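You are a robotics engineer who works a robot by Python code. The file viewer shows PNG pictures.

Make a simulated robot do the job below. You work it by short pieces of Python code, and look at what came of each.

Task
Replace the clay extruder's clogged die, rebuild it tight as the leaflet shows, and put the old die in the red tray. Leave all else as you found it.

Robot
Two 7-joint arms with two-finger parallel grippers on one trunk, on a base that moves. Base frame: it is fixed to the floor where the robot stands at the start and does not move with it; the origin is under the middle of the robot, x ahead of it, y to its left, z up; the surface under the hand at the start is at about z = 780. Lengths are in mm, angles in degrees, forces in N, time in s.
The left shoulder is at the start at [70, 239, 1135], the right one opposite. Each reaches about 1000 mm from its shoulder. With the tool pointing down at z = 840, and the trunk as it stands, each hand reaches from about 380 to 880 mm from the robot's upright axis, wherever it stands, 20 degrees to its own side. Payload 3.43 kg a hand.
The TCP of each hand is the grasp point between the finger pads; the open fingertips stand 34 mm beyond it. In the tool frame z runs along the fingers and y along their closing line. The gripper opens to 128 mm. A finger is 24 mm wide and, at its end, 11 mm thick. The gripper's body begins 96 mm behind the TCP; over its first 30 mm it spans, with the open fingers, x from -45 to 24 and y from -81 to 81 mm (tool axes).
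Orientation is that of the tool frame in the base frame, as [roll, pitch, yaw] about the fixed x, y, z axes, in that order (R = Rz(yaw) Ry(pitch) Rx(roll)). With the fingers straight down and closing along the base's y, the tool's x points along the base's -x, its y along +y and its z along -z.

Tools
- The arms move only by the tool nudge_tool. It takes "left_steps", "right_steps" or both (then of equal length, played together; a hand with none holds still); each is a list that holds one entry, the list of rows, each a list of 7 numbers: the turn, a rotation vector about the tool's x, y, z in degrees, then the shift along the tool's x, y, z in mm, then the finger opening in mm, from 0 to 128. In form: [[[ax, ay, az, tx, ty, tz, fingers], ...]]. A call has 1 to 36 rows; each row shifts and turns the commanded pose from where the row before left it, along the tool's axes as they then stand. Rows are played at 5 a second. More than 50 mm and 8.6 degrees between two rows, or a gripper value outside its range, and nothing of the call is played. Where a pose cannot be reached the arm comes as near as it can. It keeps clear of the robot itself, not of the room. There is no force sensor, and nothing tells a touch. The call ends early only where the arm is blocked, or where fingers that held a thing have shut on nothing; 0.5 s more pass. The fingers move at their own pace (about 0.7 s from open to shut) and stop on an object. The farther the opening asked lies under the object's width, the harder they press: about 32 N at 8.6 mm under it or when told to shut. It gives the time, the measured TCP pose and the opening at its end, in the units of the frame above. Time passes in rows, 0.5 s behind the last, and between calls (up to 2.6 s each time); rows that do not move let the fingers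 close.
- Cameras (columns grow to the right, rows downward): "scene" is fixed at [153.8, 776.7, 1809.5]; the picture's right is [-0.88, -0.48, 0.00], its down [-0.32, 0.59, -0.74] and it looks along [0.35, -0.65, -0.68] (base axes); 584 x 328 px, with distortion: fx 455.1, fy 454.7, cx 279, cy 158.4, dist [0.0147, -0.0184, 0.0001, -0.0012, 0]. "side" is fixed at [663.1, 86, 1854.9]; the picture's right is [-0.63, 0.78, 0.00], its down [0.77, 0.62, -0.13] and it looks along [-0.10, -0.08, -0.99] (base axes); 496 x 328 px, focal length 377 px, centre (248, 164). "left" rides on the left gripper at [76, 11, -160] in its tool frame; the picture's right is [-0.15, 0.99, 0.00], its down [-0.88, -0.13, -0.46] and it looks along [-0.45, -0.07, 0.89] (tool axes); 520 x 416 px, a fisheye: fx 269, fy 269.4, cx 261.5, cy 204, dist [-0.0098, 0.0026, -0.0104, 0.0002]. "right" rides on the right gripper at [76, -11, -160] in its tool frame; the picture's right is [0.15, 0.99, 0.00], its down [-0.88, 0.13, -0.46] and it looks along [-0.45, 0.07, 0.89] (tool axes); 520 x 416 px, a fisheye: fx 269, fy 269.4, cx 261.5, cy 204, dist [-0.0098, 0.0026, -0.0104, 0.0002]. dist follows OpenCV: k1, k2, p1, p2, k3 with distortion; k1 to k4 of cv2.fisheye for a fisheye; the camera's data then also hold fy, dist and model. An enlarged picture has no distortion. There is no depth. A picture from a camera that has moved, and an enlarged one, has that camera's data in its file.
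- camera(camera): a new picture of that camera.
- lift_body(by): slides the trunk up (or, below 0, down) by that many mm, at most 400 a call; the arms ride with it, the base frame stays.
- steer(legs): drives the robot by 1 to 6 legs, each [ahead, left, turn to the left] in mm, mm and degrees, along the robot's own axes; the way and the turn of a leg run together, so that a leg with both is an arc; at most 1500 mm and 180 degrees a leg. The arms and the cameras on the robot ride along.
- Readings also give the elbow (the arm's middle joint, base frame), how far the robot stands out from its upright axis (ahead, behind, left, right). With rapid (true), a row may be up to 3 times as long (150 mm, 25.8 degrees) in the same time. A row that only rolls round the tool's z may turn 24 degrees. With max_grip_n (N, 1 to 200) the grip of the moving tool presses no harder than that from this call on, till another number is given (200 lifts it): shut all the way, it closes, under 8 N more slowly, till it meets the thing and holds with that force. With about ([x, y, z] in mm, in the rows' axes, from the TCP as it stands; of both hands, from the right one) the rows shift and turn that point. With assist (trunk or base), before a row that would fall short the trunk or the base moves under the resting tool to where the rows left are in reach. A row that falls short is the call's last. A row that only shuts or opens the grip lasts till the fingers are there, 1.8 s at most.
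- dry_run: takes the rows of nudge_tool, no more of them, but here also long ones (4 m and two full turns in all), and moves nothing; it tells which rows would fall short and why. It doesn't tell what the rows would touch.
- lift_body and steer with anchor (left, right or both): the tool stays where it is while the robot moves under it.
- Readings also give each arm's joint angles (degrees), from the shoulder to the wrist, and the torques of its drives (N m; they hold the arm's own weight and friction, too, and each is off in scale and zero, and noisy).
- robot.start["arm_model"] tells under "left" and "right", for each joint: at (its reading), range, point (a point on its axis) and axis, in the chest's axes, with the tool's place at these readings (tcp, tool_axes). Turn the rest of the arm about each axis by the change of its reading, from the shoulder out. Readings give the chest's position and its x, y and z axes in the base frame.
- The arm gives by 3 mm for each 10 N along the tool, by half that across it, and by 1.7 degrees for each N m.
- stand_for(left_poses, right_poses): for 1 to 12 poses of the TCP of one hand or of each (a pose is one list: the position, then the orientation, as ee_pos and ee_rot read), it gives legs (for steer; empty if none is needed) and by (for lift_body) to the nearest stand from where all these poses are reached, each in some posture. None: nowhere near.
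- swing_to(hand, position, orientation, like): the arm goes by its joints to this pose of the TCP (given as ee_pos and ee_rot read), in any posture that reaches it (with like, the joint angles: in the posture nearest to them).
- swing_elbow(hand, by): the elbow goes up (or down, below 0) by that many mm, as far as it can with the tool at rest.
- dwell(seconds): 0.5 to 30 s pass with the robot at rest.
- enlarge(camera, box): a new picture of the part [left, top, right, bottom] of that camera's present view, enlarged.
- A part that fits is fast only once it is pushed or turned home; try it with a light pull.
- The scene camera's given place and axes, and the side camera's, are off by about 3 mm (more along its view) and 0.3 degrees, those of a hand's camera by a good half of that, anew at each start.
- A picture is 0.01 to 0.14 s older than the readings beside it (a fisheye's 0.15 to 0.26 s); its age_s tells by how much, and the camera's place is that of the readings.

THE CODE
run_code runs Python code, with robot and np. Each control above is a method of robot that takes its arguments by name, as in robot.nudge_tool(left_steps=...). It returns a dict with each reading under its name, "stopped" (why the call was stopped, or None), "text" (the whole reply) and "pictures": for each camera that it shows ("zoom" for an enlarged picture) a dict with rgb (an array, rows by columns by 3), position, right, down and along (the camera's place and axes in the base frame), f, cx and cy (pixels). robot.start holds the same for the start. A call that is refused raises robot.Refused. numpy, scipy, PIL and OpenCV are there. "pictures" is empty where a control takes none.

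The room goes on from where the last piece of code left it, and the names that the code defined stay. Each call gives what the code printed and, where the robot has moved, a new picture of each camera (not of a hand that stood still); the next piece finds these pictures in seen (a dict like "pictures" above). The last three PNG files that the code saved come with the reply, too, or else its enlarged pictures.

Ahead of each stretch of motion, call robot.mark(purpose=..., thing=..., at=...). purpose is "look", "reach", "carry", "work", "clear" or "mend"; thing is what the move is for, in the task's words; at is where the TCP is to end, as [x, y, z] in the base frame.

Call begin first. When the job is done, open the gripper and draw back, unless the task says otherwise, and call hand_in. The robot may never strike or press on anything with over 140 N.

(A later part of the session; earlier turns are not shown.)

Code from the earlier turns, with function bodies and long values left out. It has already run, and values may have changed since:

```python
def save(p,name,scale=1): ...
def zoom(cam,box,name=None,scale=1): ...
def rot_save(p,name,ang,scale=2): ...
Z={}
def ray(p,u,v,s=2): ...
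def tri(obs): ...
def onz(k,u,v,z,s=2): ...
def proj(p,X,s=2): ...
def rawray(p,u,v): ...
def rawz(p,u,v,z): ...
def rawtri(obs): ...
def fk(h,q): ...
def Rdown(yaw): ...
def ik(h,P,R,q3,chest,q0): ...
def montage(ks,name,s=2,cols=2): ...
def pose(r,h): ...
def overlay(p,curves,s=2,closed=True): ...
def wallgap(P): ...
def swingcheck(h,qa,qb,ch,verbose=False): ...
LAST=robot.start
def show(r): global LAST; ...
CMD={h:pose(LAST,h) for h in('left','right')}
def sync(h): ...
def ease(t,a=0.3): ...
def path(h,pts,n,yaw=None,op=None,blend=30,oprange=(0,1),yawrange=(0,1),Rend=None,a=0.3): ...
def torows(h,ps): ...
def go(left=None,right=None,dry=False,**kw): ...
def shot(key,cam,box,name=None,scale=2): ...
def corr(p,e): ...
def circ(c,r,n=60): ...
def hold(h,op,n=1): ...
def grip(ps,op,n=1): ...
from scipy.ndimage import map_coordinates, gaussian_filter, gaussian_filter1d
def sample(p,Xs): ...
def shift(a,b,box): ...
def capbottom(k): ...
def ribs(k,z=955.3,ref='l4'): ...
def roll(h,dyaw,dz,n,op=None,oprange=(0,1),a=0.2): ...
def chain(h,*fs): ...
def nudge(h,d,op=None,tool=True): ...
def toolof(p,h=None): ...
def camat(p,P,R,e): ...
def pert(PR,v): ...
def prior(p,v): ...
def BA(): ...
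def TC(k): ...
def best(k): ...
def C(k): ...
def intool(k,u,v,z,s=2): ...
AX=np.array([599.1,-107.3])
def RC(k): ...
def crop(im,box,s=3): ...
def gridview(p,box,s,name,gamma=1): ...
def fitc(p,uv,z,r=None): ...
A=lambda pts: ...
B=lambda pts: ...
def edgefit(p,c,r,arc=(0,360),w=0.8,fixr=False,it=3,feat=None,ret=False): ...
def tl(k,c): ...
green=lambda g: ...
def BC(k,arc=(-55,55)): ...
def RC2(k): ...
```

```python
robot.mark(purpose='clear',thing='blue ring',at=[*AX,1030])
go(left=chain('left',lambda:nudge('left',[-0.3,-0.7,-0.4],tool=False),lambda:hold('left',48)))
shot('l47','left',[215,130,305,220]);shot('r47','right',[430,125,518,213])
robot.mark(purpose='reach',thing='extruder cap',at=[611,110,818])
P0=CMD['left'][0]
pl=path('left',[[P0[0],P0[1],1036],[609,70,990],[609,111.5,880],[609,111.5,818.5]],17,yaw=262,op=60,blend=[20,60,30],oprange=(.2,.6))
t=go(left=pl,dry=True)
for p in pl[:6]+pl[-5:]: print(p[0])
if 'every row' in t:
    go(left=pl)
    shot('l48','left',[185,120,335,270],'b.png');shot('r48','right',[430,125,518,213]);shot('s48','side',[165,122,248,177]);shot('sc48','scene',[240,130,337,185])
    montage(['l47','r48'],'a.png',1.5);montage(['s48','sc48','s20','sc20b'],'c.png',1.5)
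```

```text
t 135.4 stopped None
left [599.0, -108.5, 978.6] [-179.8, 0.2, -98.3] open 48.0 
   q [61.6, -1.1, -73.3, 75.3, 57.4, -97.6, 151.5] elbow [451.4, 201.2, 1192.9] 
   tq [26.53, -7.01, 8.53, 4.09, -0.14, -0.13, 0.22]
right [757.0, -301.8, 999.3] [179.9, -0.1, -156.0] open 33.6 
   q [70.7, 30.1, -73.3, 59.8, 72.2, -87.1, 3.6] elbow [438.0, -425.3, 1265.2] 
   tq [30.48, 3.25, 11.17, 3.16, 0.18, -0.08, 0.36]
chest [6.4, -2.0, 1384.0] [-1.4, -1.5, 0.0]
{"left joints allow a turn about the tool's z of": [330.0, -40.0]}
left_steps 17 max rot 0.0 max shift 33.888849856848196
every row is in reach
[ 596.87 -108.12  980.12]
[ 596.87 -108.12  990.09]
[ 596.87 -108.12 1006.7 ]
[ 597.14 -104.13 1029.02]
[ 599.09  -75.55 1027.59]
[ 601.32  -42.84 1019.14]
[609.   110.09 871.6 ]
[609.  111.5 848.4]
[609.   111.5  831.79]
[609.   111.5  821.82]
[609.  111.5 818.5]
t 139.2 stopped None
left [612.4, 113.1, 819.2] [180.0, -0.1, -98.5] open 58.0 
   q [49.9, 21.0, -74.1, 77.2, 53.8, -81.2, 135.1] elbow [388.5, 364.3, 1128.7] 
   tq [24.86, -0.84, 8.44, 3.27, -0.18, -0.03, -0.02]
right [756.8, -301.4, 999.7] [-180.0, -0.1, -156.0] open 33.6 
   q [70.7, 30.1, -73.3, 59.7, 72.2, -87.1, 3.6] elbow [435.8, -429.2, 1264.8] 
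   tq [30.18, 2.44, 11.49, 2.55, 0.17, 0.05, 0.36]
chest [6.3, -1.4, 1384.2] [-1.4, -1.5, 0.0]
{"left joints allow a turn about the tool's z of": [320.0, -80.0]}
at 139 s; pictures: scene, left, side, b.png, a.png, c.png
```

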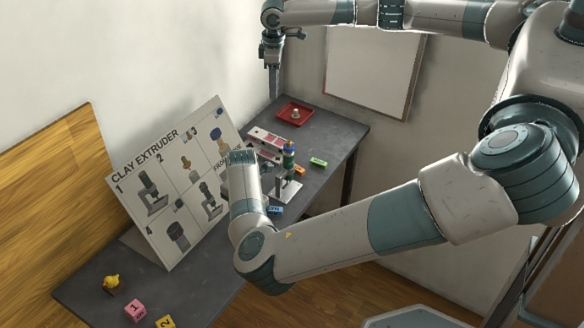

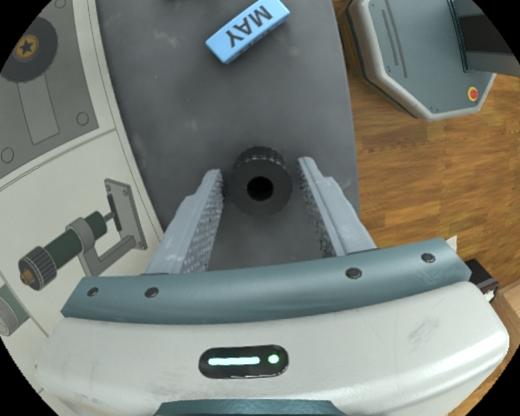

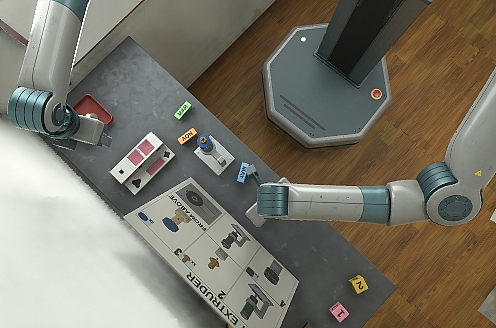

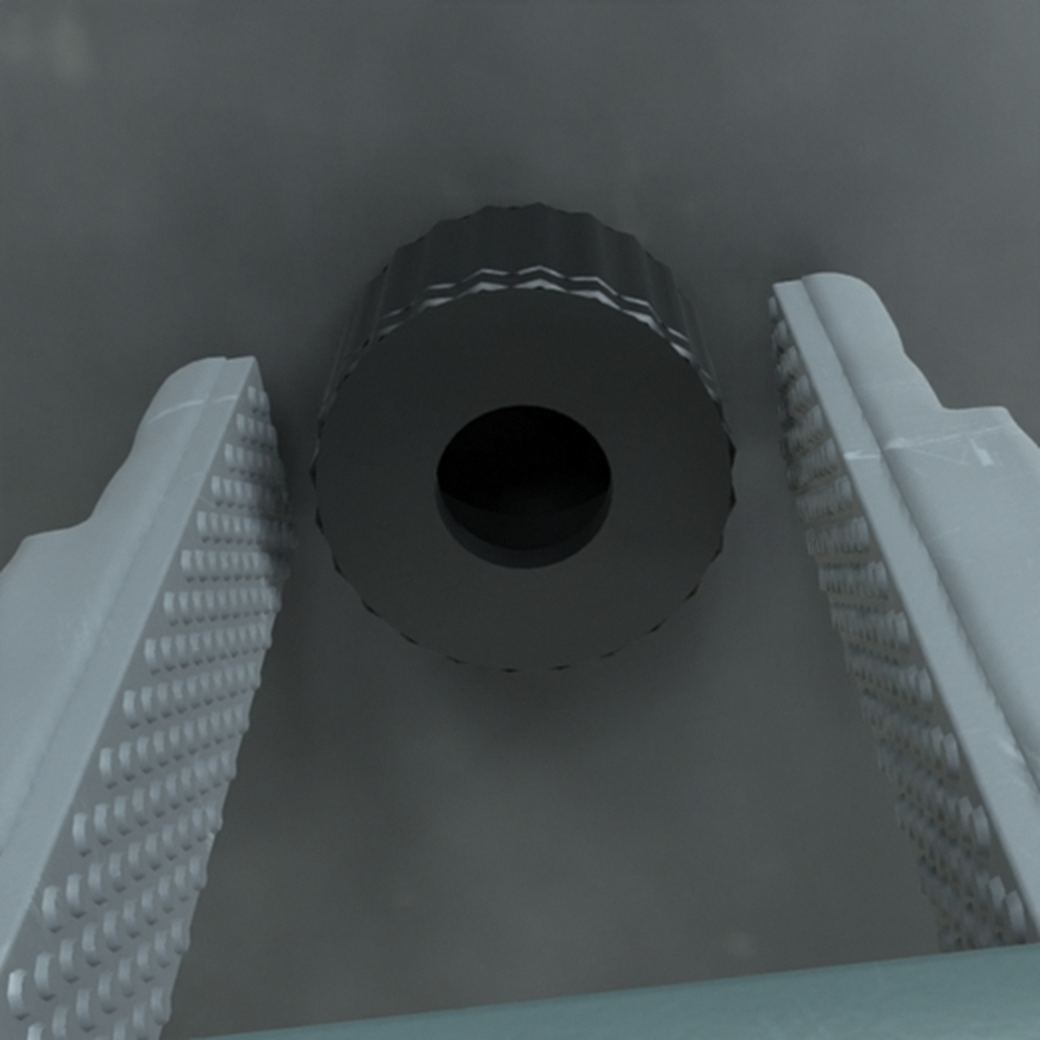

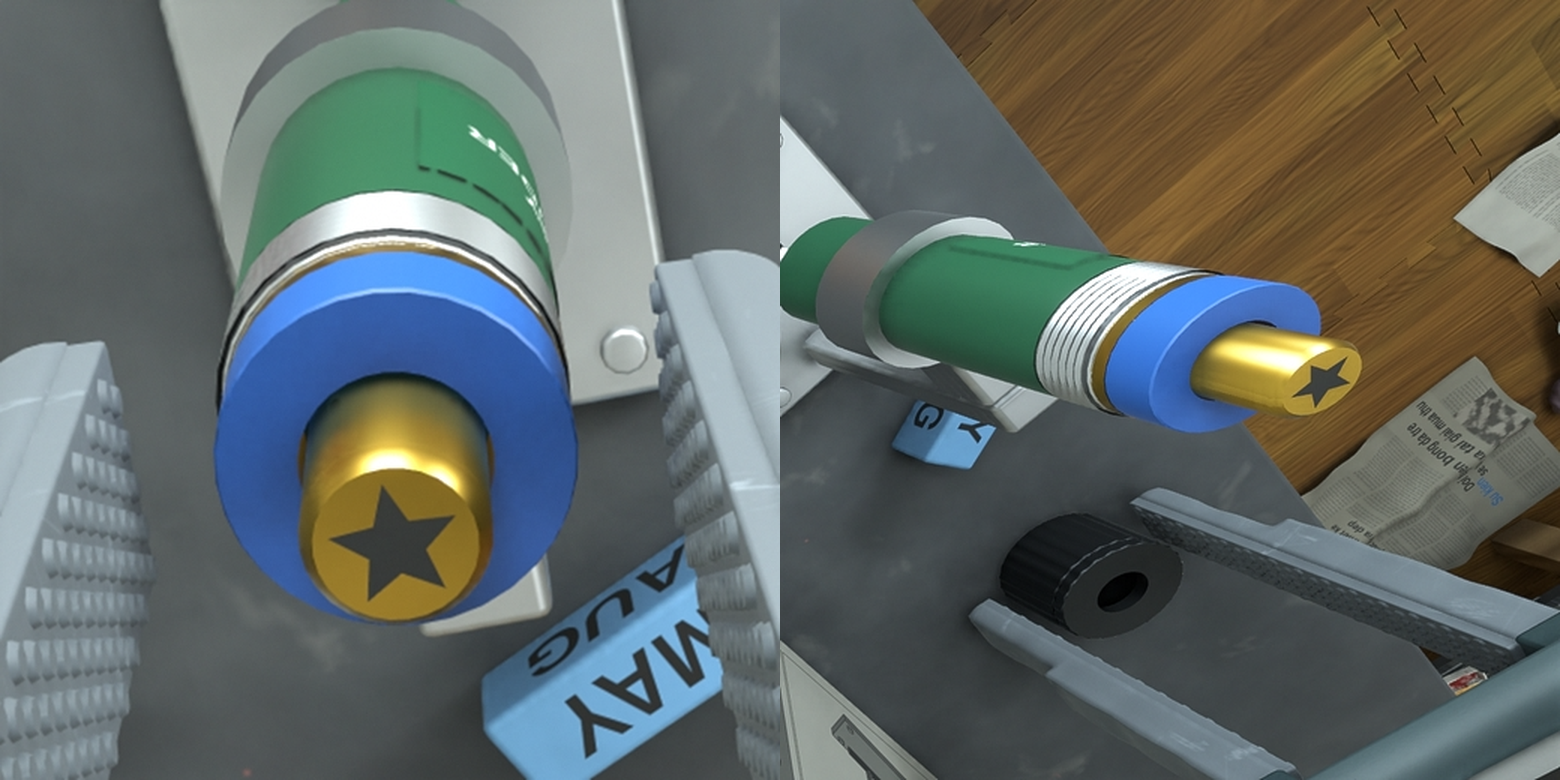

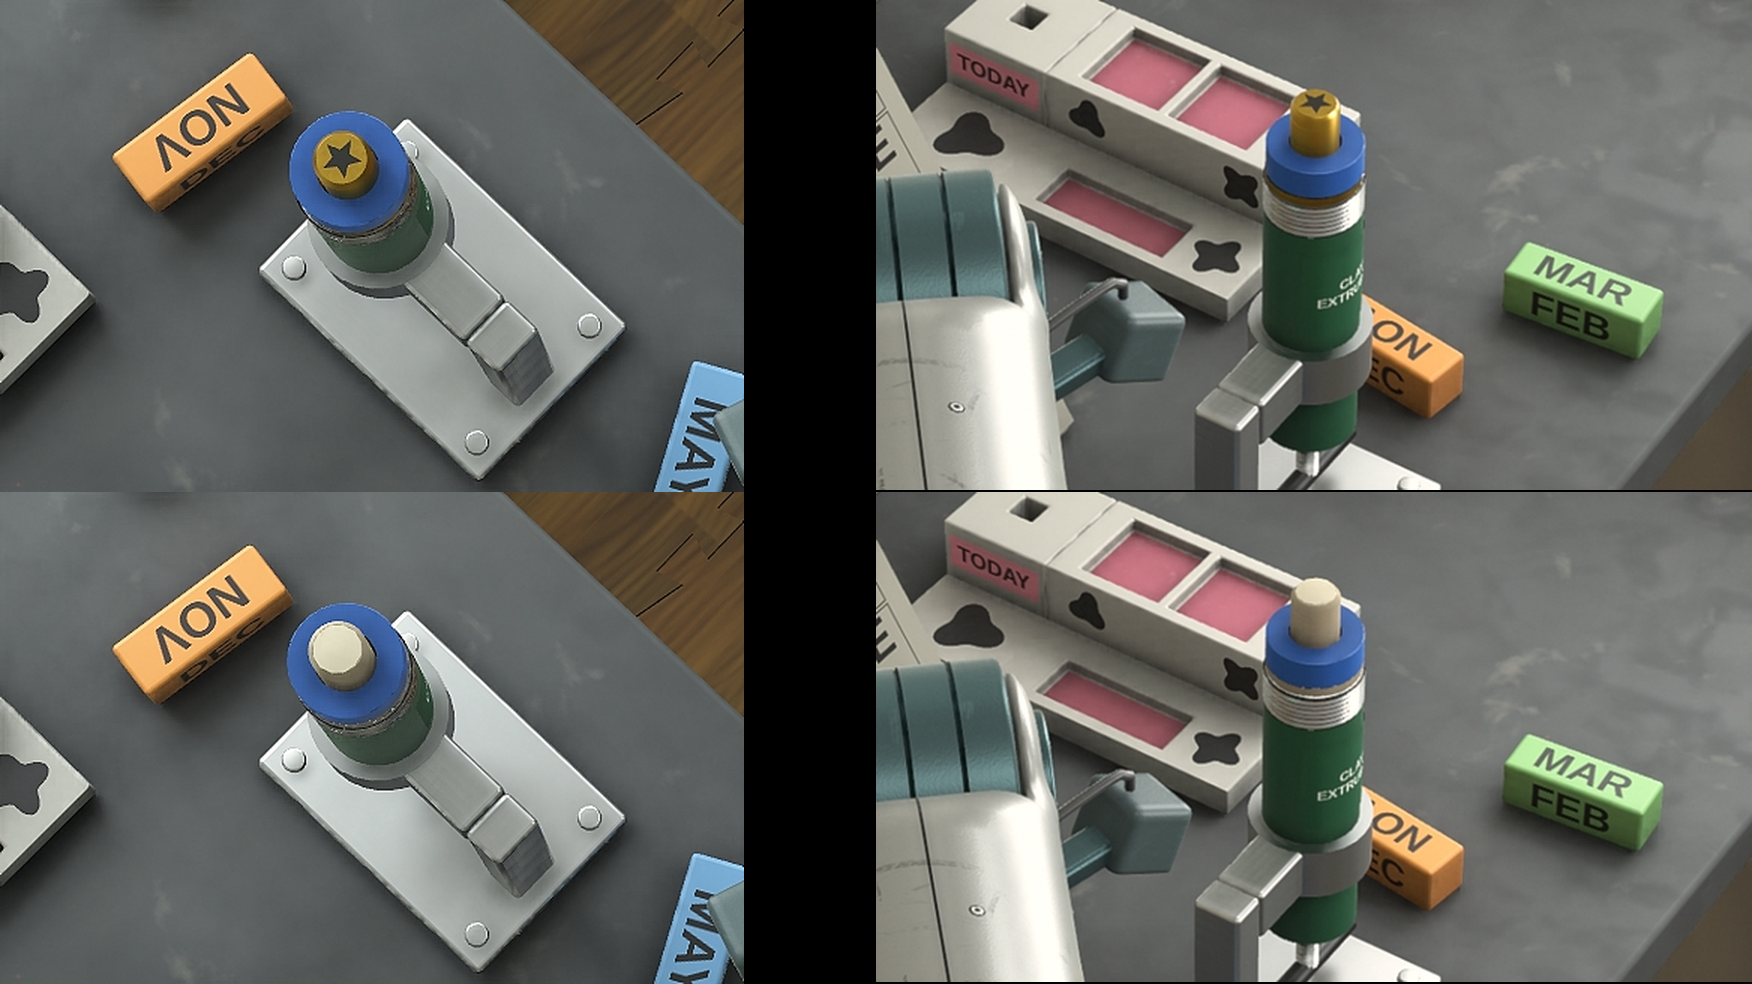

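```python
d=intool('l48',524,486,808.7);print(d)
go(left=chain('left',lambda:nudge('left',[d[0]*.7,d[1],1.0],50),lambda:hold('left',0)))
shot('l49','left',[185,120,335,270])
if 41<LAST['left_opening']<44:
    robot.mark(purpose='carry',thing='extruder cap',at=[*AX,973])
    P0=CMD['left'][0]
    pl=path('left',[[P0[0],P0[1],890],[606,40,1015],[597.2,-108,1040],[597.2,-108,998]],17,yaw=272,blend=[40,60,20])
    t=go(left=pl,dry=True)
    for p in pl[-6:]: print(p[0])
    if 'every row' in t:
        go(left=pl)
        shot('l50','left',[185,120,335,270],'a.png');shot('r50','right',[430,125,518,213],'b.png')
```

```text
[1.85 0.14 9.77]
t 140.0 stopped None
left [611.6, 112.0, 818.6] [180.0, 0.0, -98.4] open 42.3 
   q [49.9, 20.9, -74.2, 77.1, 53.7, -81.4, 135.2] elbow [391.2, 363.1, 1126.8] 
   tq [24.1, -0.86, 8.88, 4.56, -0.18, -0.14, 0.2]
right [756.8, -301.3, 999.7] [-180.0, -0.1, -156.0] open 33.6 
   q [70.7, 30.1, -73.3, 59.7, 72.2, -87.1, 3.5] elbow [438.8, -428.3, 1264.7] 
   tq [29.98, 2.29, 11.11, 2.34, 0.14, -0.01, 0.32]
chest [6.2, -1.4, 1384.2] [-1.4, -1.5, 0.0]
{"left joints allow a turn about the tool's z of": [320.0, -80.0]}
left_steps 17 max rot 0.692 max shift 32.747035850898015
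every row is in reach
[ 599.97  -61.42 1032.13]
[ 598.28  -89.87 1036.86]
[ 597.24 -107.25 1026.84]
[ 597.2  -108.   1010.84]
[ 597.2  -108.   1001.21]
[ 597.2 -108.   998. ]
t 144.0 stopped None
left [597.4, -108.0, 998.2] [-180.0, 0.1, -88.7] open 42.3 
   q [62.1, -1.3, -71.2, 76.6, 57.6, -100.2, 161.6] elbow [451.4, 201.2, 1191.0] 
   tq [26.72, -6.21, 8.32, 3.7, -0.14, -0.3, 0.17]
right [756.8, -301.9, 999.6] [179.9, 0.0, -156.0] open 33.6 
   q [70.6, 30.1, -73.3, 59.8, 72.1, -87.1, 3.6] elbow [435.9, -427.0, 1266.4] 
   tq [30.04, 2.98, 11.55, 2.61, 0.15, 0.03, 0.38]
chest [6.4, -1.4, 1385.1] [-1.4, -1.5, 0.0]
{"left joints allow a turn about the tool's z of": [340.0, -20.0]}
at 144 s; pictures: scene, left, side, a.png, b.png
```

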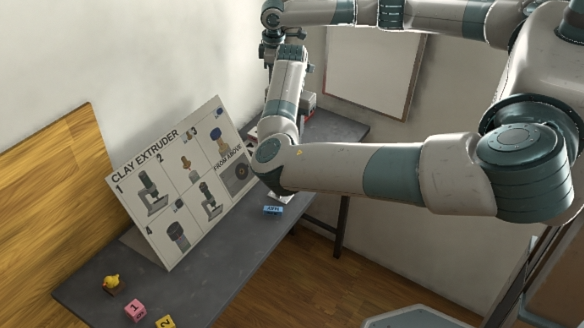

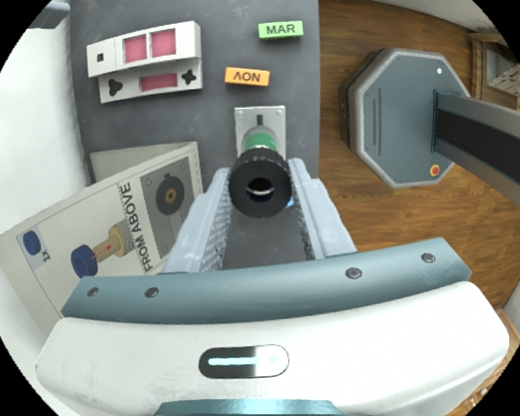

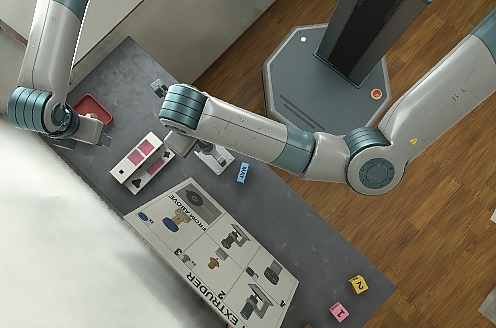

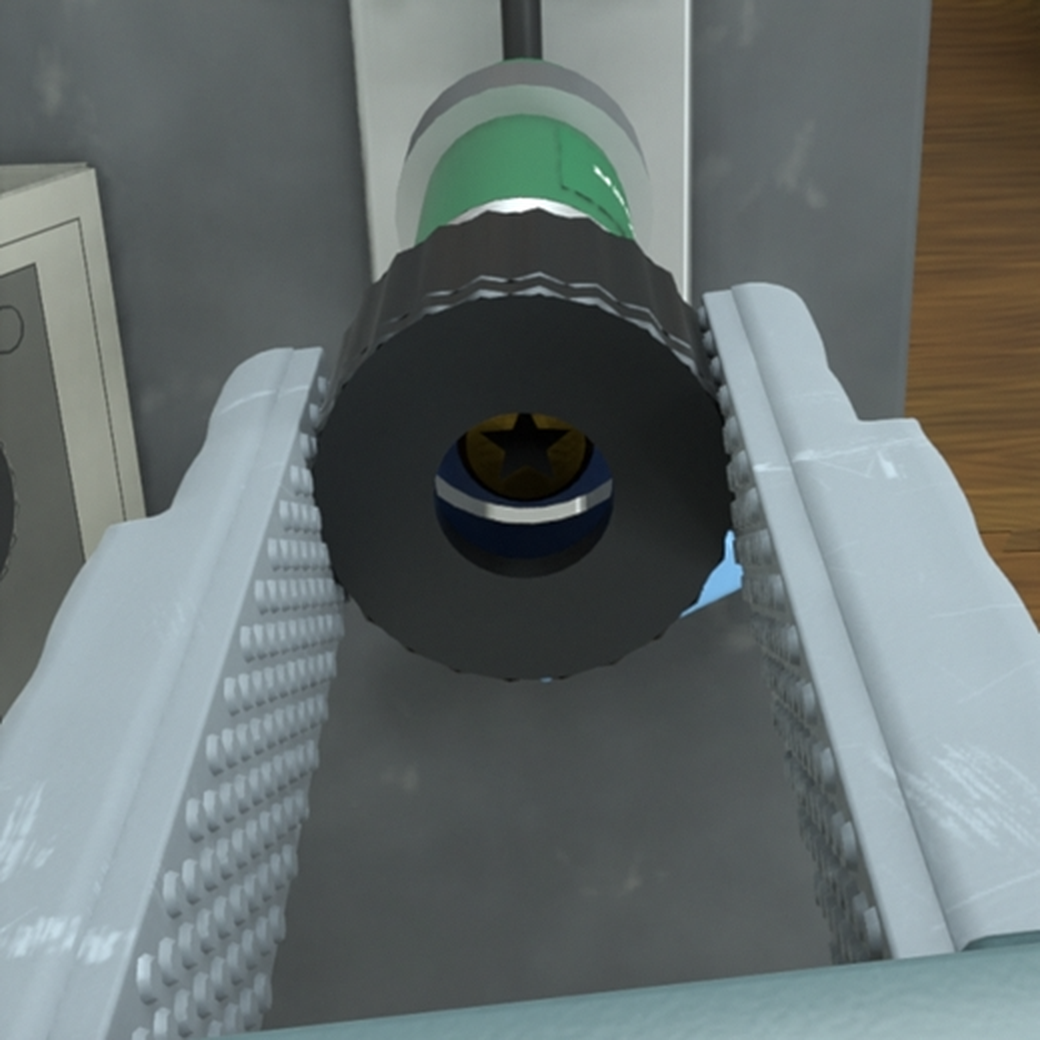

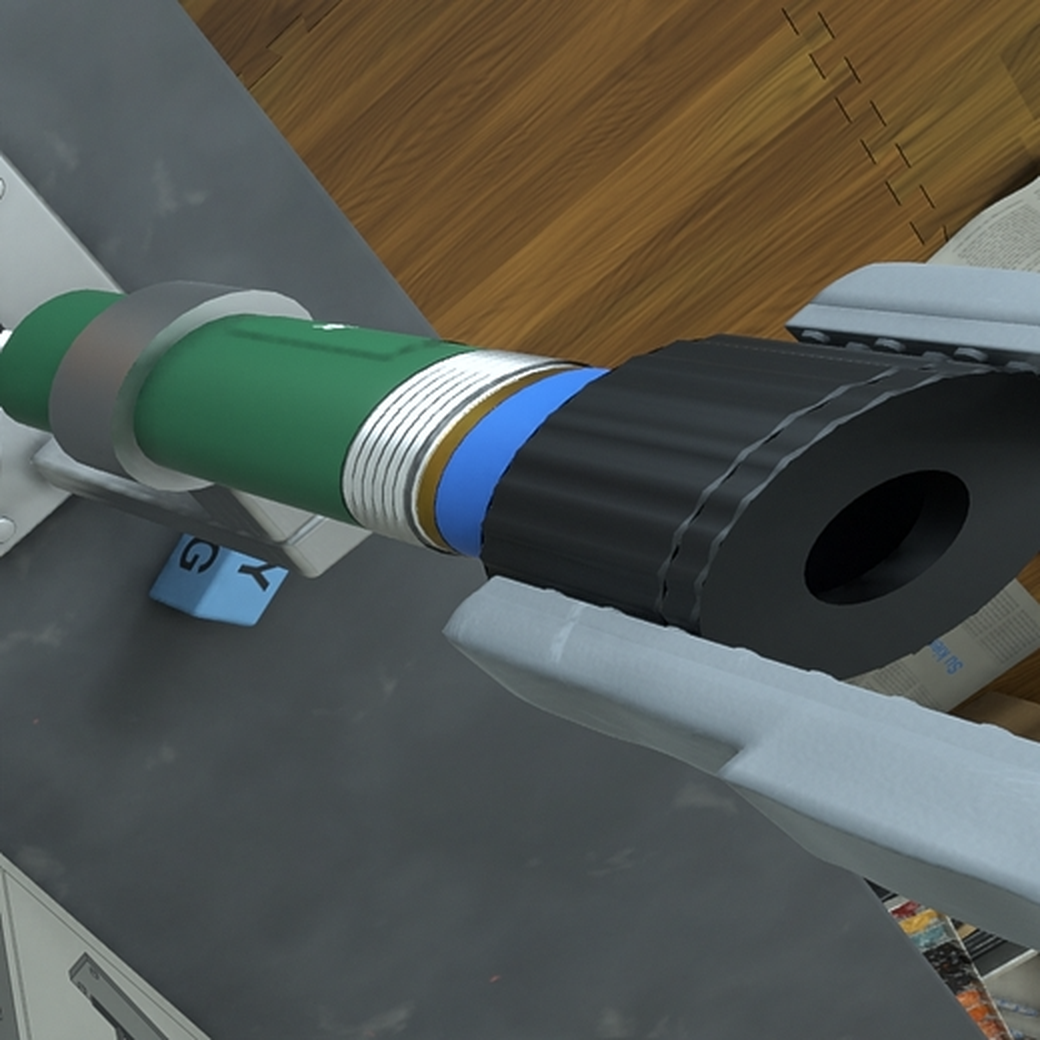

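```python
pr_=BC('r50');r48=BC('r48')
print('r48 ring',edgefit(r48,[*AX,952],15.8,w=1),'tip',onz(r48,(1327-780)/.75,380/.75,968.3))
print('side ring',edgefit(C('s48'),[*AX,952],16,w=1,arc=(80,280)),'tip',onz(C('s48'),341/.75,157/.75,968.3),'bore',edgefit(C('s30'),[*AX,938],13,w=1.5))
pl_=dict(C('l50'));tp=onz(r48,(1327-780)/.75,380/.75,968.3);pl_['position']=pl_['position']+tp-onz(pl_,526,444,968.3)
cc,res=tri([(pl_,524,496),(pr_,886,537)]);print('cap',cc,res,'tip-cap',tp-cc)
print(intool('l50',526,444,968.3),intool('l50',524,496,best('l50')[0][2]-9.6))
print('l19',intool('l19',527,518,best('l19')[0][2]-8.3))
```

```text
r48 ring (array([ 598.84, -106.77,  952.  ]), 15.86, 0.08) tip [ 598.29 -106.28  968.3 ]
side ring (array([ 599.12, -106.66,  952.  ]), 16.0, 0.07) tip [ 599.03 -106.58  968.3 ] bore (array([ 599.42, -106.85,  938.  ]), 12.87, 0.06)
cap [ 598.28 -108.35  987.58] [0.05 0.05] tip-cap [  0.01   2.07 -19.28]
[-1.28 -0.12 28.92] [ 0.8  -0.01  9.6 ]
l19 [-1.14  0.02  8.3 ]
at 144 s; pictures: none, as the robot has not moved
```

```python
go(left=chain('left',lambda:nudge('left',[0.3,1.2,-1],tool=False),lambda:nudge('left',[0,0,-1.5],tool=False),lambda:nudge('left',[0,0,-1.5],tool=False)))
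shot('l51','left',[185,120,335,270],'a.png');shot('r51','right',[430,125,518,213],'b.png')
```

```text
t 144.8 stopped None
left [598.8, -106.3, 995.1] [179.9, 0.1, -88.6] open 42.3 
   q [61.9, -1.1, -71.3, 76.4, 57.5, -99.9, 161.3] elbow [451.7, 198.2, 1191.9] 
   tq [26.79, -6.69, 8.68, 3.44, -0.27, -0.13, 0.18]
right [756.9, -301.8, 999.6] [179.9, -0.1, -156.0] open 33.6 
   q [70.6, 30.1, -73.3, 59.8, 72.1, -87.1, 3.6] elbow [435.9, -427.0, 1266.4] 
   tq [30.34, 2.96, 10.9, 2.97, 0.19, 0.02, 0.29]
chest [6.4, -1.3, 1385.1] [-1.4, -1.5, 0.0]
{"left joints allow a turn about the tool's z of": [340.0, -30.0]}
at 145 s; pictures: scene, side, a.png, b.png
```

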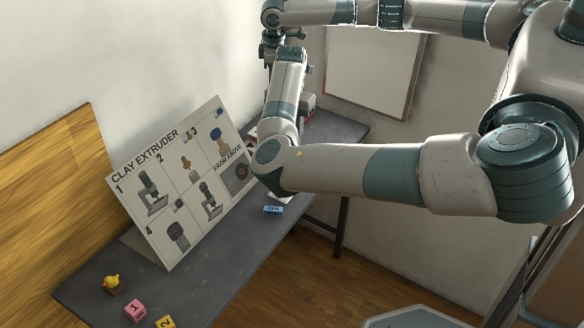

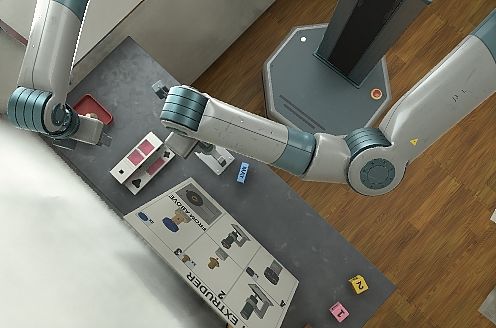

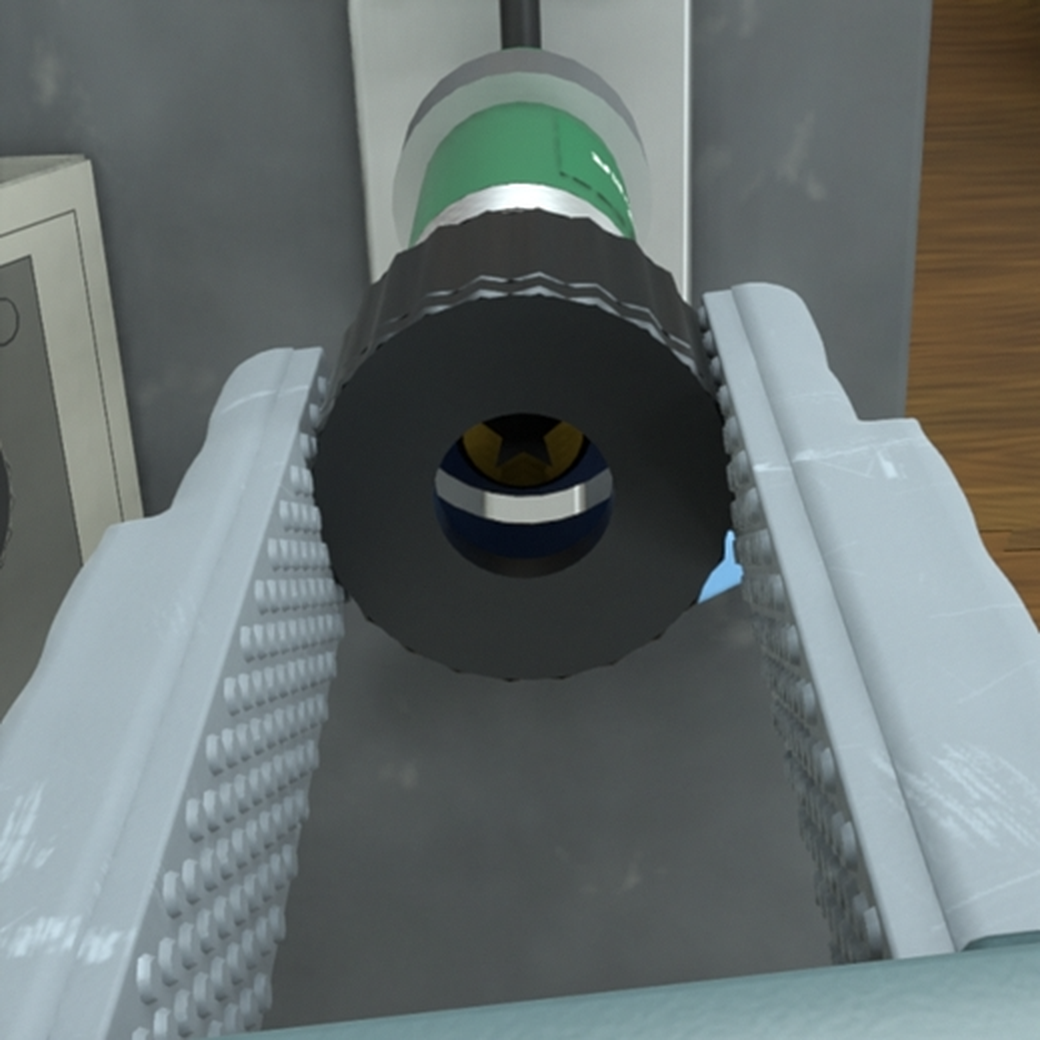

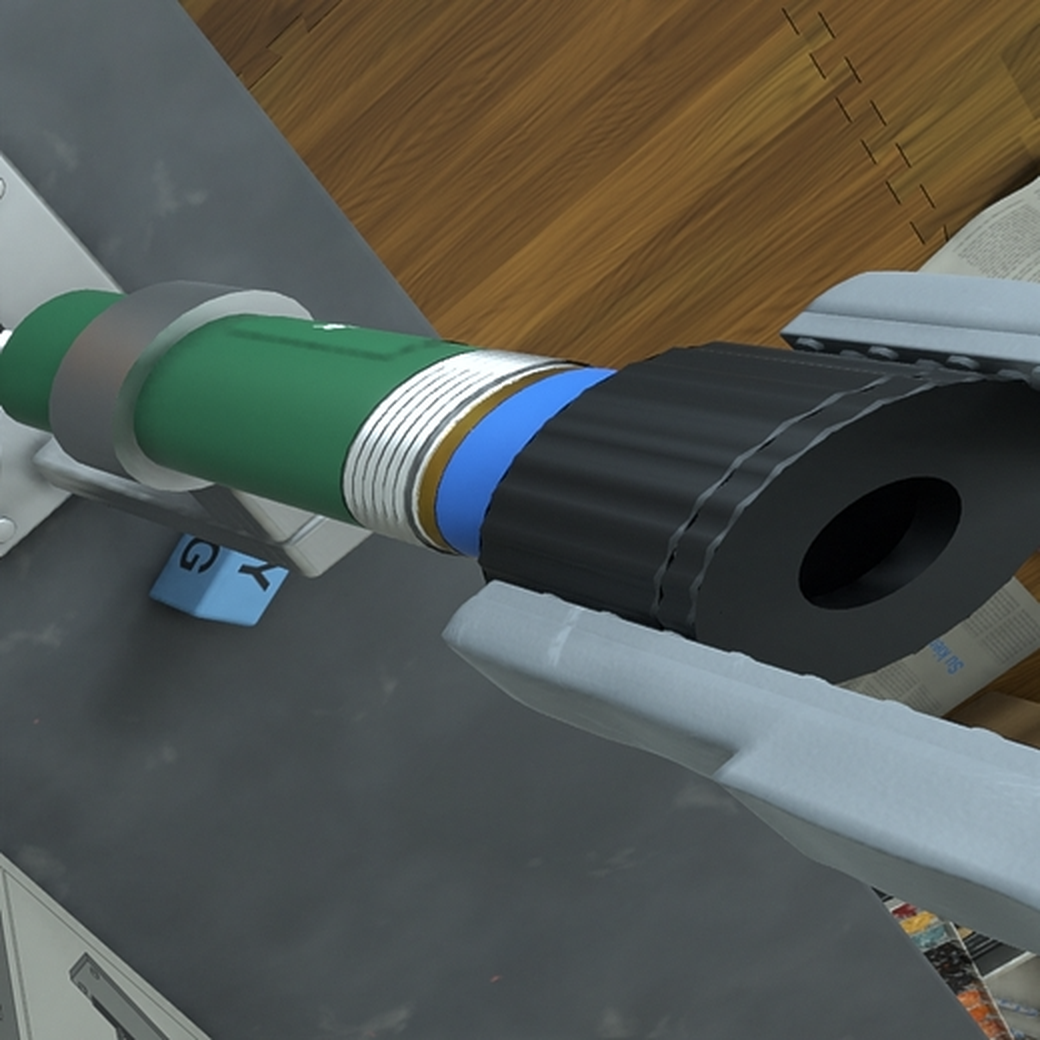

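```python
pr_=BC('r51')
pl_=dict(C('l51'));pl_['position']=pl_['position']+tp-onz(pl_,524,429,968.3)
cc,res=tri([(pl_,524,496),(pr_,880,543)]);print('cap',cc,res,'tip-cap',tp-cc)
d=(tp-cc)[:2]+[0.2,-0.2];print(d,intool('l51',524,429,968.3))
if np.linalg.norm(d)<2.2:
    go(left=chain('left',lambda:nudge('left',[*(d*.6),-0.5],tool=False),lambda:nudge('left',[0,0,-1.5],tool=False),lambda:nudge('left',[0,0,-2],tool=False),lambda:nudge('left',[0,0,-2],tool=False)))
    shot('l52','left',[185,120,335,270],'a.png');shot('r52','right',[430,125,518,213],'b.png');print(CMD['left'][0])
```

```text
cap [ 598.37 -105.89  985.92] [0.04 0.04] tip-cap [ -0.08  -0.4  -17.62]
[ 0.12 -0.6 ] [ 1.61  0.08 26.31]
t 146.1 stopped None
left [598.3, -106.8, 988.6] [179.9, 0.1, -88.6] open 42.3 
   q [61.5, -1.2, -71.5, 75.9, 57.1, -99.4, 161.0] elbow [450.1, 200.4, 1189.8] 
   tq [26.56, -6.49, 8.83, 4.86, -0.16, 0.03, 0.05]
right [756.9, -301.9, 999.5] [179.9, 0.0, -156.0] open 33.6 
   q [70.6, 30.1, -73.3, 59.8, 72.1, -87.1, 3.6] elbow [438.1, -425.4, 1263.3] 
   tq [29.74, 2.95, 11.39, 2.54, 0.18, 0.01, 0.31]
chest [6.4, -1.4, 1385.1] [-1.4, -1.5, 0.0]
{"left joints allow a turn about the tool's z of": [340.0, -30.0]}
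[ 597.57 -107.16  988.  ]
at 146 s; pictures: scene, left, side, a.png, b.png
```

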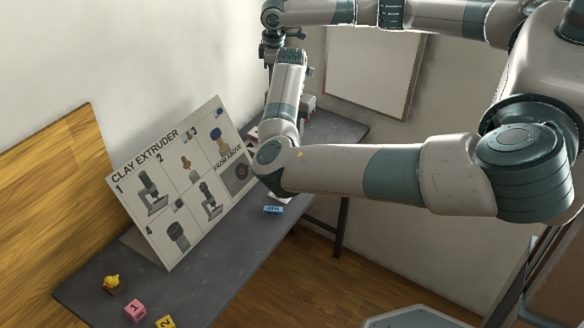

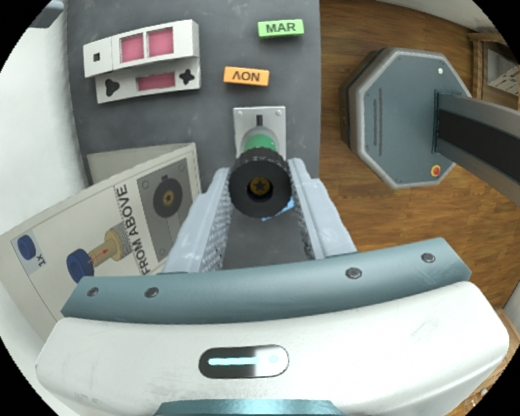

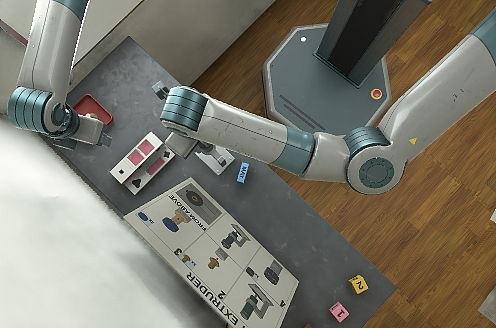

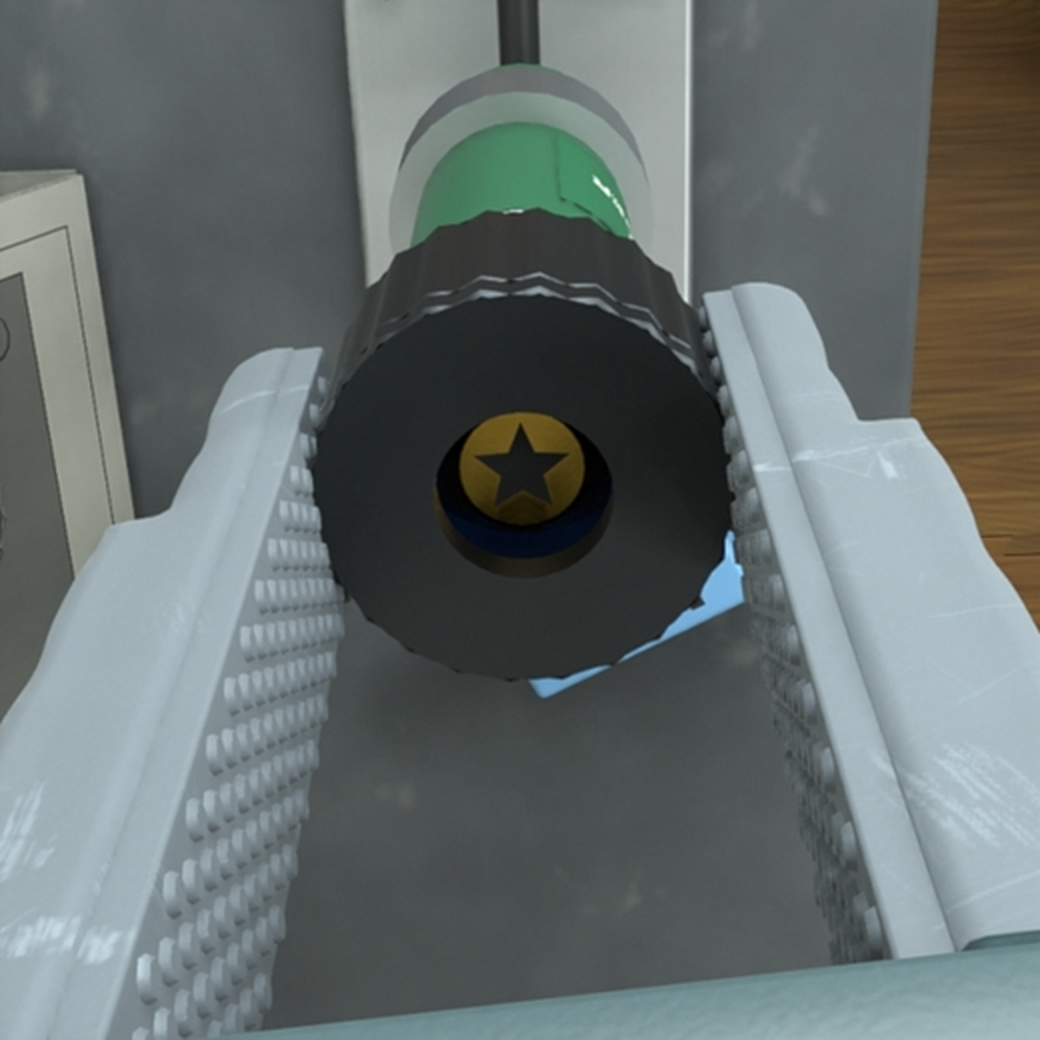

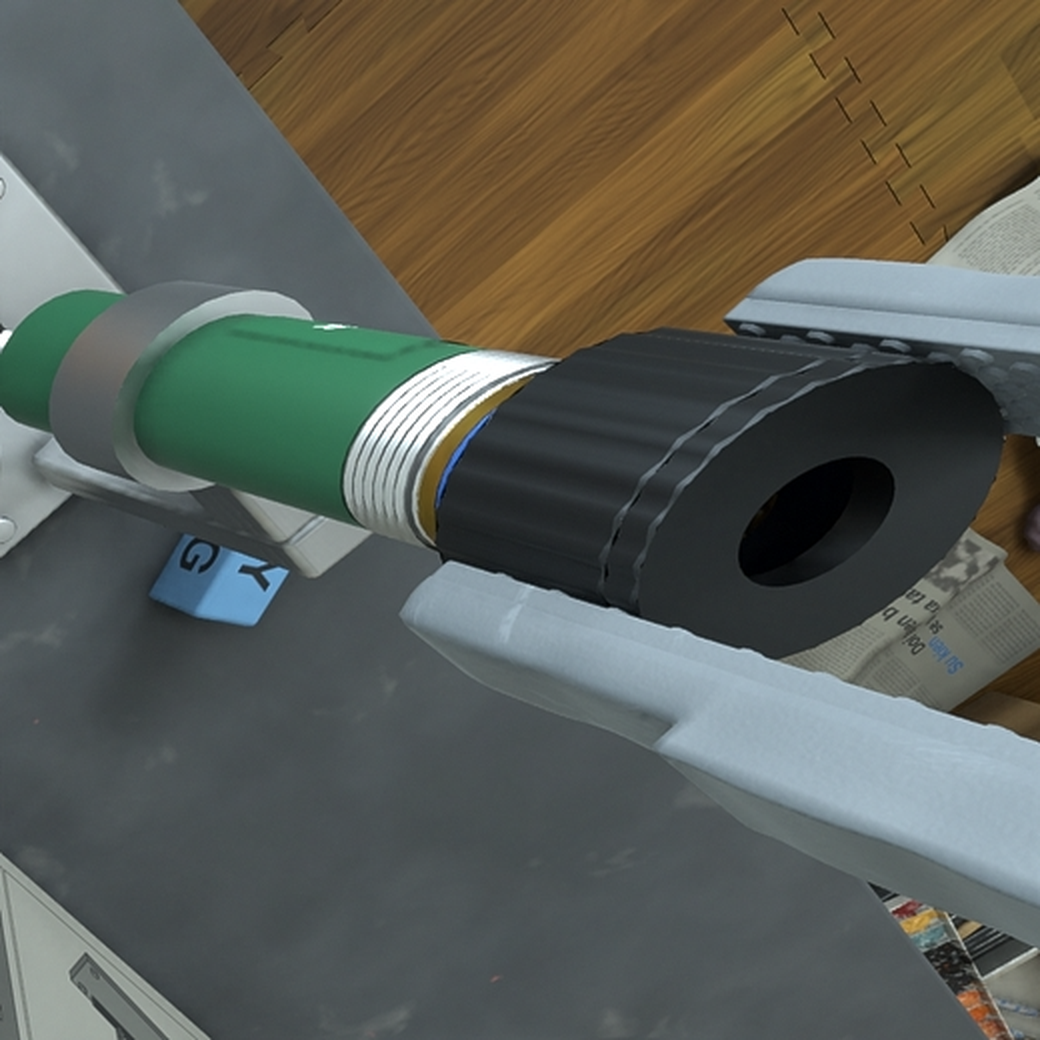

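```python
pr_=BC('r52')
pl_=dict(C('l52'));pl_['position']=pl_['position']+tp-onz(pl_,521.5,468,968.3)
cc,res=tri([(pl_,524,496),(pr_,816,521)]);print('cap',cc,res,'tip-cap',tp-cc)
d=(tp-cc)[:2]+[0.1,-0.1];print(d)
if np.linalg.norm(d)<1.5:
    go(left=chain('left',lambda:nudge('left',[*(d*.6),-2.5],tool=False),lambda:roll('left',0,-7.5,4,a=.1)))
    if LAST['left_ee_pos'][2]<CMD['left'][0][2]+1.8:
        go(left=roll('left',0,-6,3,a=.1))
    shot('l53','left',[185,120,335,270],'a.png');shot('r53','right',[430,125,518,213],'b.png');print(CMD['left'][0])
```

```text
cap [ 597.9  -107.59  978.94] [0.06 0.06] tip-cap [  0.39   1.31 -10.64]
[0.49 1.21]
t 147.4 stopped None
left [599.9, -105.9, 980.6] [179.9, 0.1, -88.6] open 42.3 
   q [60.8, -1.3, -71.8, 75.1, 56.4, -98.5, 160.5] elbow [447.9, 198.6, 1186.1] 
   tq [27.88, -7.76, 8.77, 3.97, -0.24, -0.05, 0.05]
right [756.8, -301.8, 999.6] [179.9, -0.1, -156.0] open 33.6 
   q [70.6, 30.1, -73.3, 59.8, 72.1, -87.1, 3.6] elbow [436.1, -428.1, 1270.0] 
   tq [30.06, 3.09, 10.95, 2.86, 0.17, 0.07, 0.32]
chest [6.4, -1.3, 1385.1] [-1.4, -1.5, 0.0]
{"left joints allow a turn about the tool's z of": [340.0, -30.0]}
[ 597.87 -106.43  978.  ]
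at 147 s; pictures: scene, left, side, a.png, b.png
```

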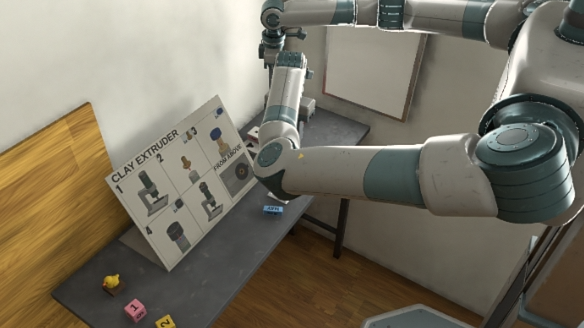

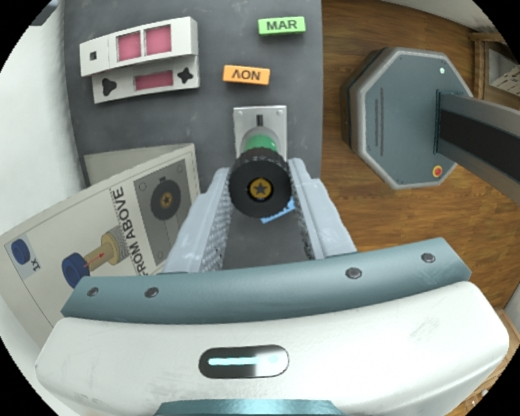

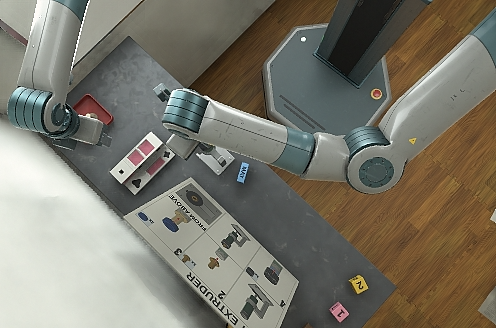

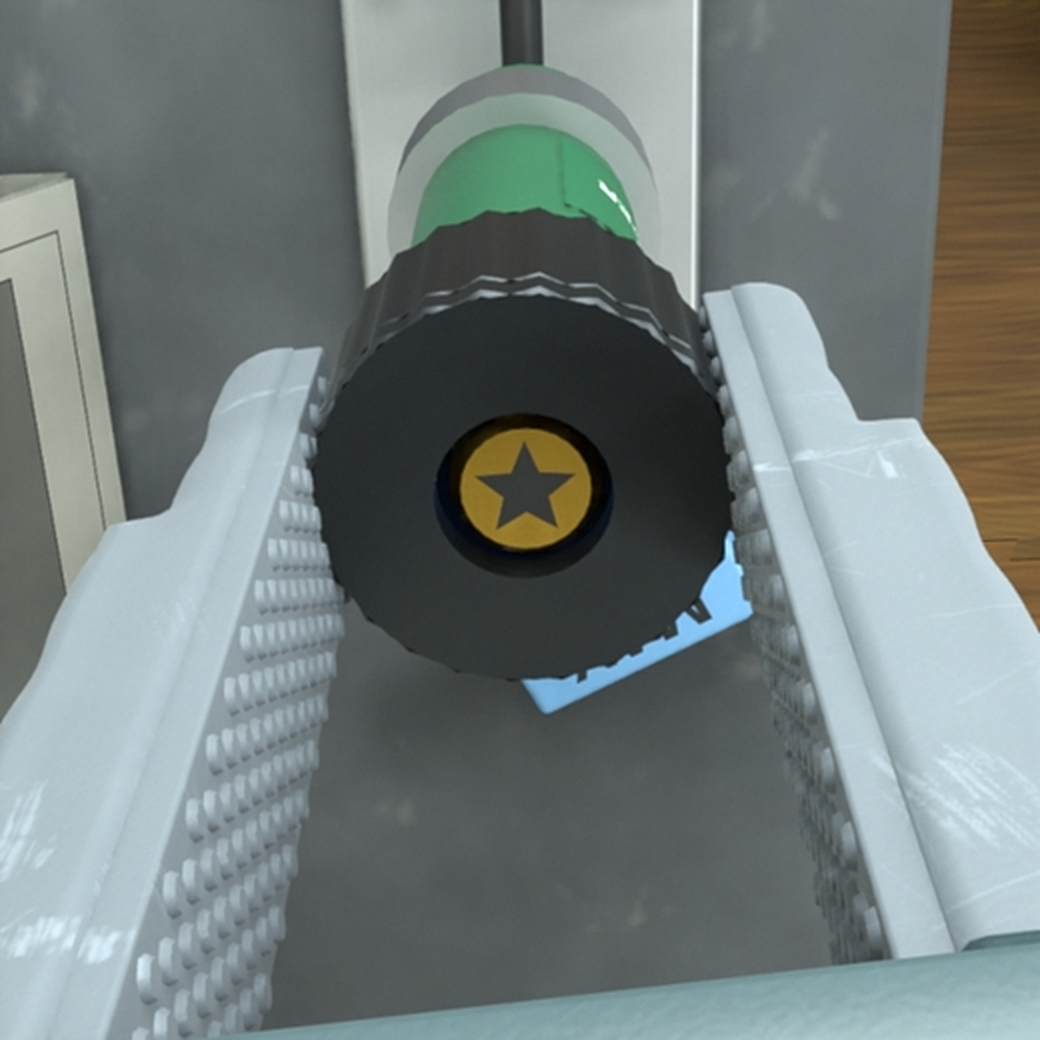

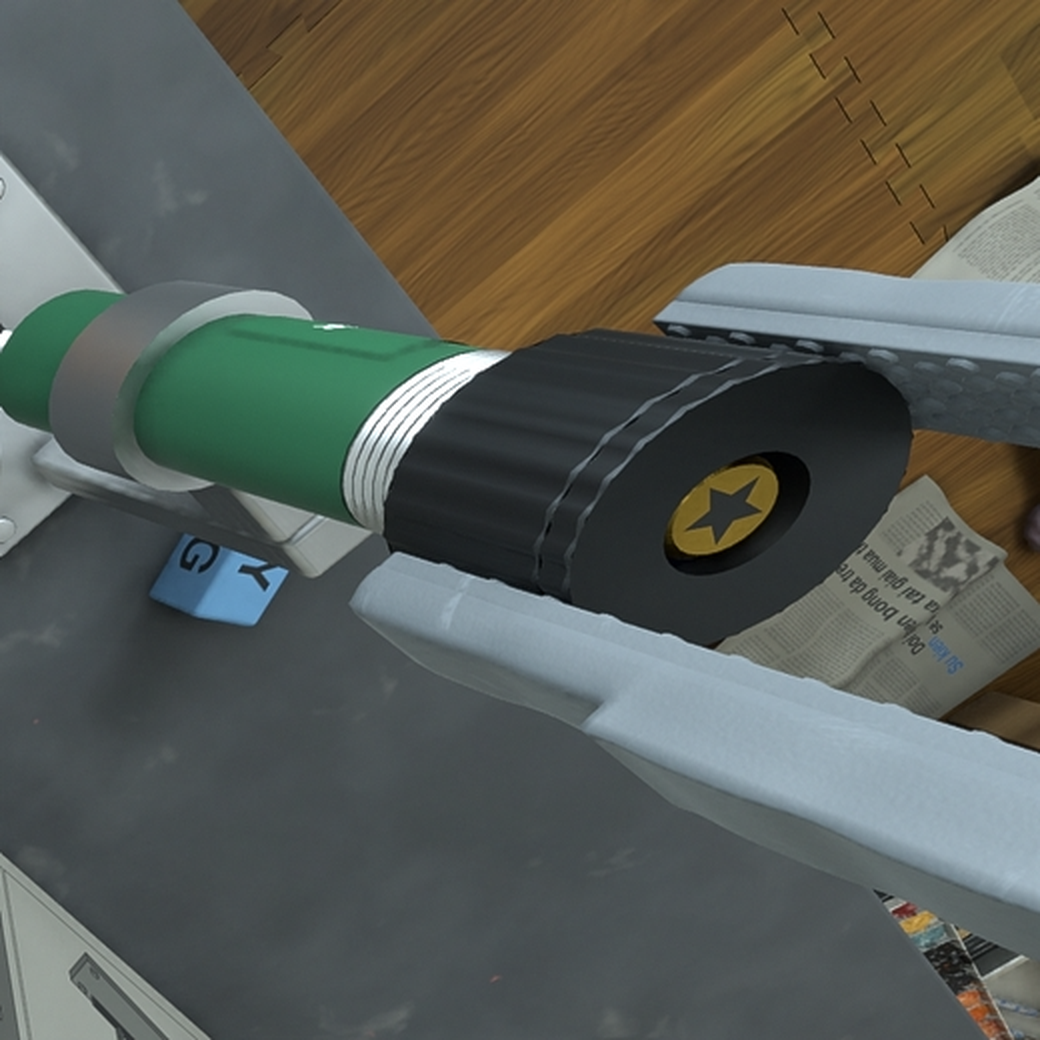

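```python
go(left=chain('left',lambda:nudge('left',[0,-0.5,-2],tool=False),lambda:roll('left',0,-5,3,a=.1)))
shot('l54','left',[185,120,335,270]);shot('r54','right',[430,125,518,213]);print(CMD['left'][0]);montage(['l54','r54'],'a.png',1.5)
def capb(k,ref='r53'):
    s=shift(Z[ref],Z[k],(20,130,130,250));p=dict(BC(ref));p['rgb']=Z[k]['rgb'];p['cx']+=s[0];p['cy']+=s[1]
    az=np.arctan2(*(p['position'][:2]-AX)[::-1]);zs=np.arange(918,945,.05);out=[]
    for a in az+np.radians(np.arange(-30,30,1.)):
        g=sample(p,np.c_[np.full(len(zs),AX[0]+22*np.cos(a)),np.full(len(zs),AX[1]+22*np.sin(a)),zs])[:,1]
        out.append(zs[np.argmin(gaussian_filter1d(np.minimum(g,110),6,order=1))])
    return round(float(np.mean(out)),2)
def capb_old(k):
    s=shift(Z['r22'],Z[k],(10,170,120,290));p=dict(BC('r22'));p['rgb']=Z[k]['rgb'];p['cx']+=s[0];p['cy']+=s[1]
    az=np.arctan2(*(p['position'][:2]-AX)[::-1]);zs=np.arange(918,945,.05);out=[]
    for a in az+np.radians(np.arange(-30,30,1.)):
        g=sample(p,np.c_[np.full(len(zs),AX[0]+22*np.cos(a)),np.full(len(zs),AX[1]+22*np.sin(a)),zs])[:,1]
        out.append(zs[np.argmin(gaussian_filter1d(np.minimum(g,110),6,order=1))])
    return round(float(np.mean(out)),2)
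print('now',capb('r54'),'orig tight',capb_old('r4'),'thread start',capb_old('r17'))
```

```text
t 148.4 stopped None
left [599.5, -106.1, 974.5] [-180.0, 0.1, -88.7] open 42.3 
   q [60.5, -1.4, -71.9, 74.5, 56.1, -98.0, 160.1] elbow [447.8, 198.4, 1183.4] 
   tq [24.76, -5.8, 7.62, 2.06, -0.49, 0.43, 0.05]
right [755.2, -300.9, 1000.0] [-180.0, 0.0, -156.0] open 33.6 
   q [70.6, 30.1, -73.3, 59.7, 72.1, -87.1, 3.6] elbow [439.4, -427.0, 1268.4] 
   tq [29.58, 2.35, 10.92, 2.85, 0.13, 0.12, 0.3]
chest [5.3, -0.8, 1385.5] [-1.4, -1.5, 0.0]
{"left joints allow a turn about the tool's z of": [340.0, -30.0]}
[ 597.87 -106.93  971.  ]
now 933.82 orig tight 925.77 thread start 934.06
at 148 s; pictures: scene, left, side, a.png
```

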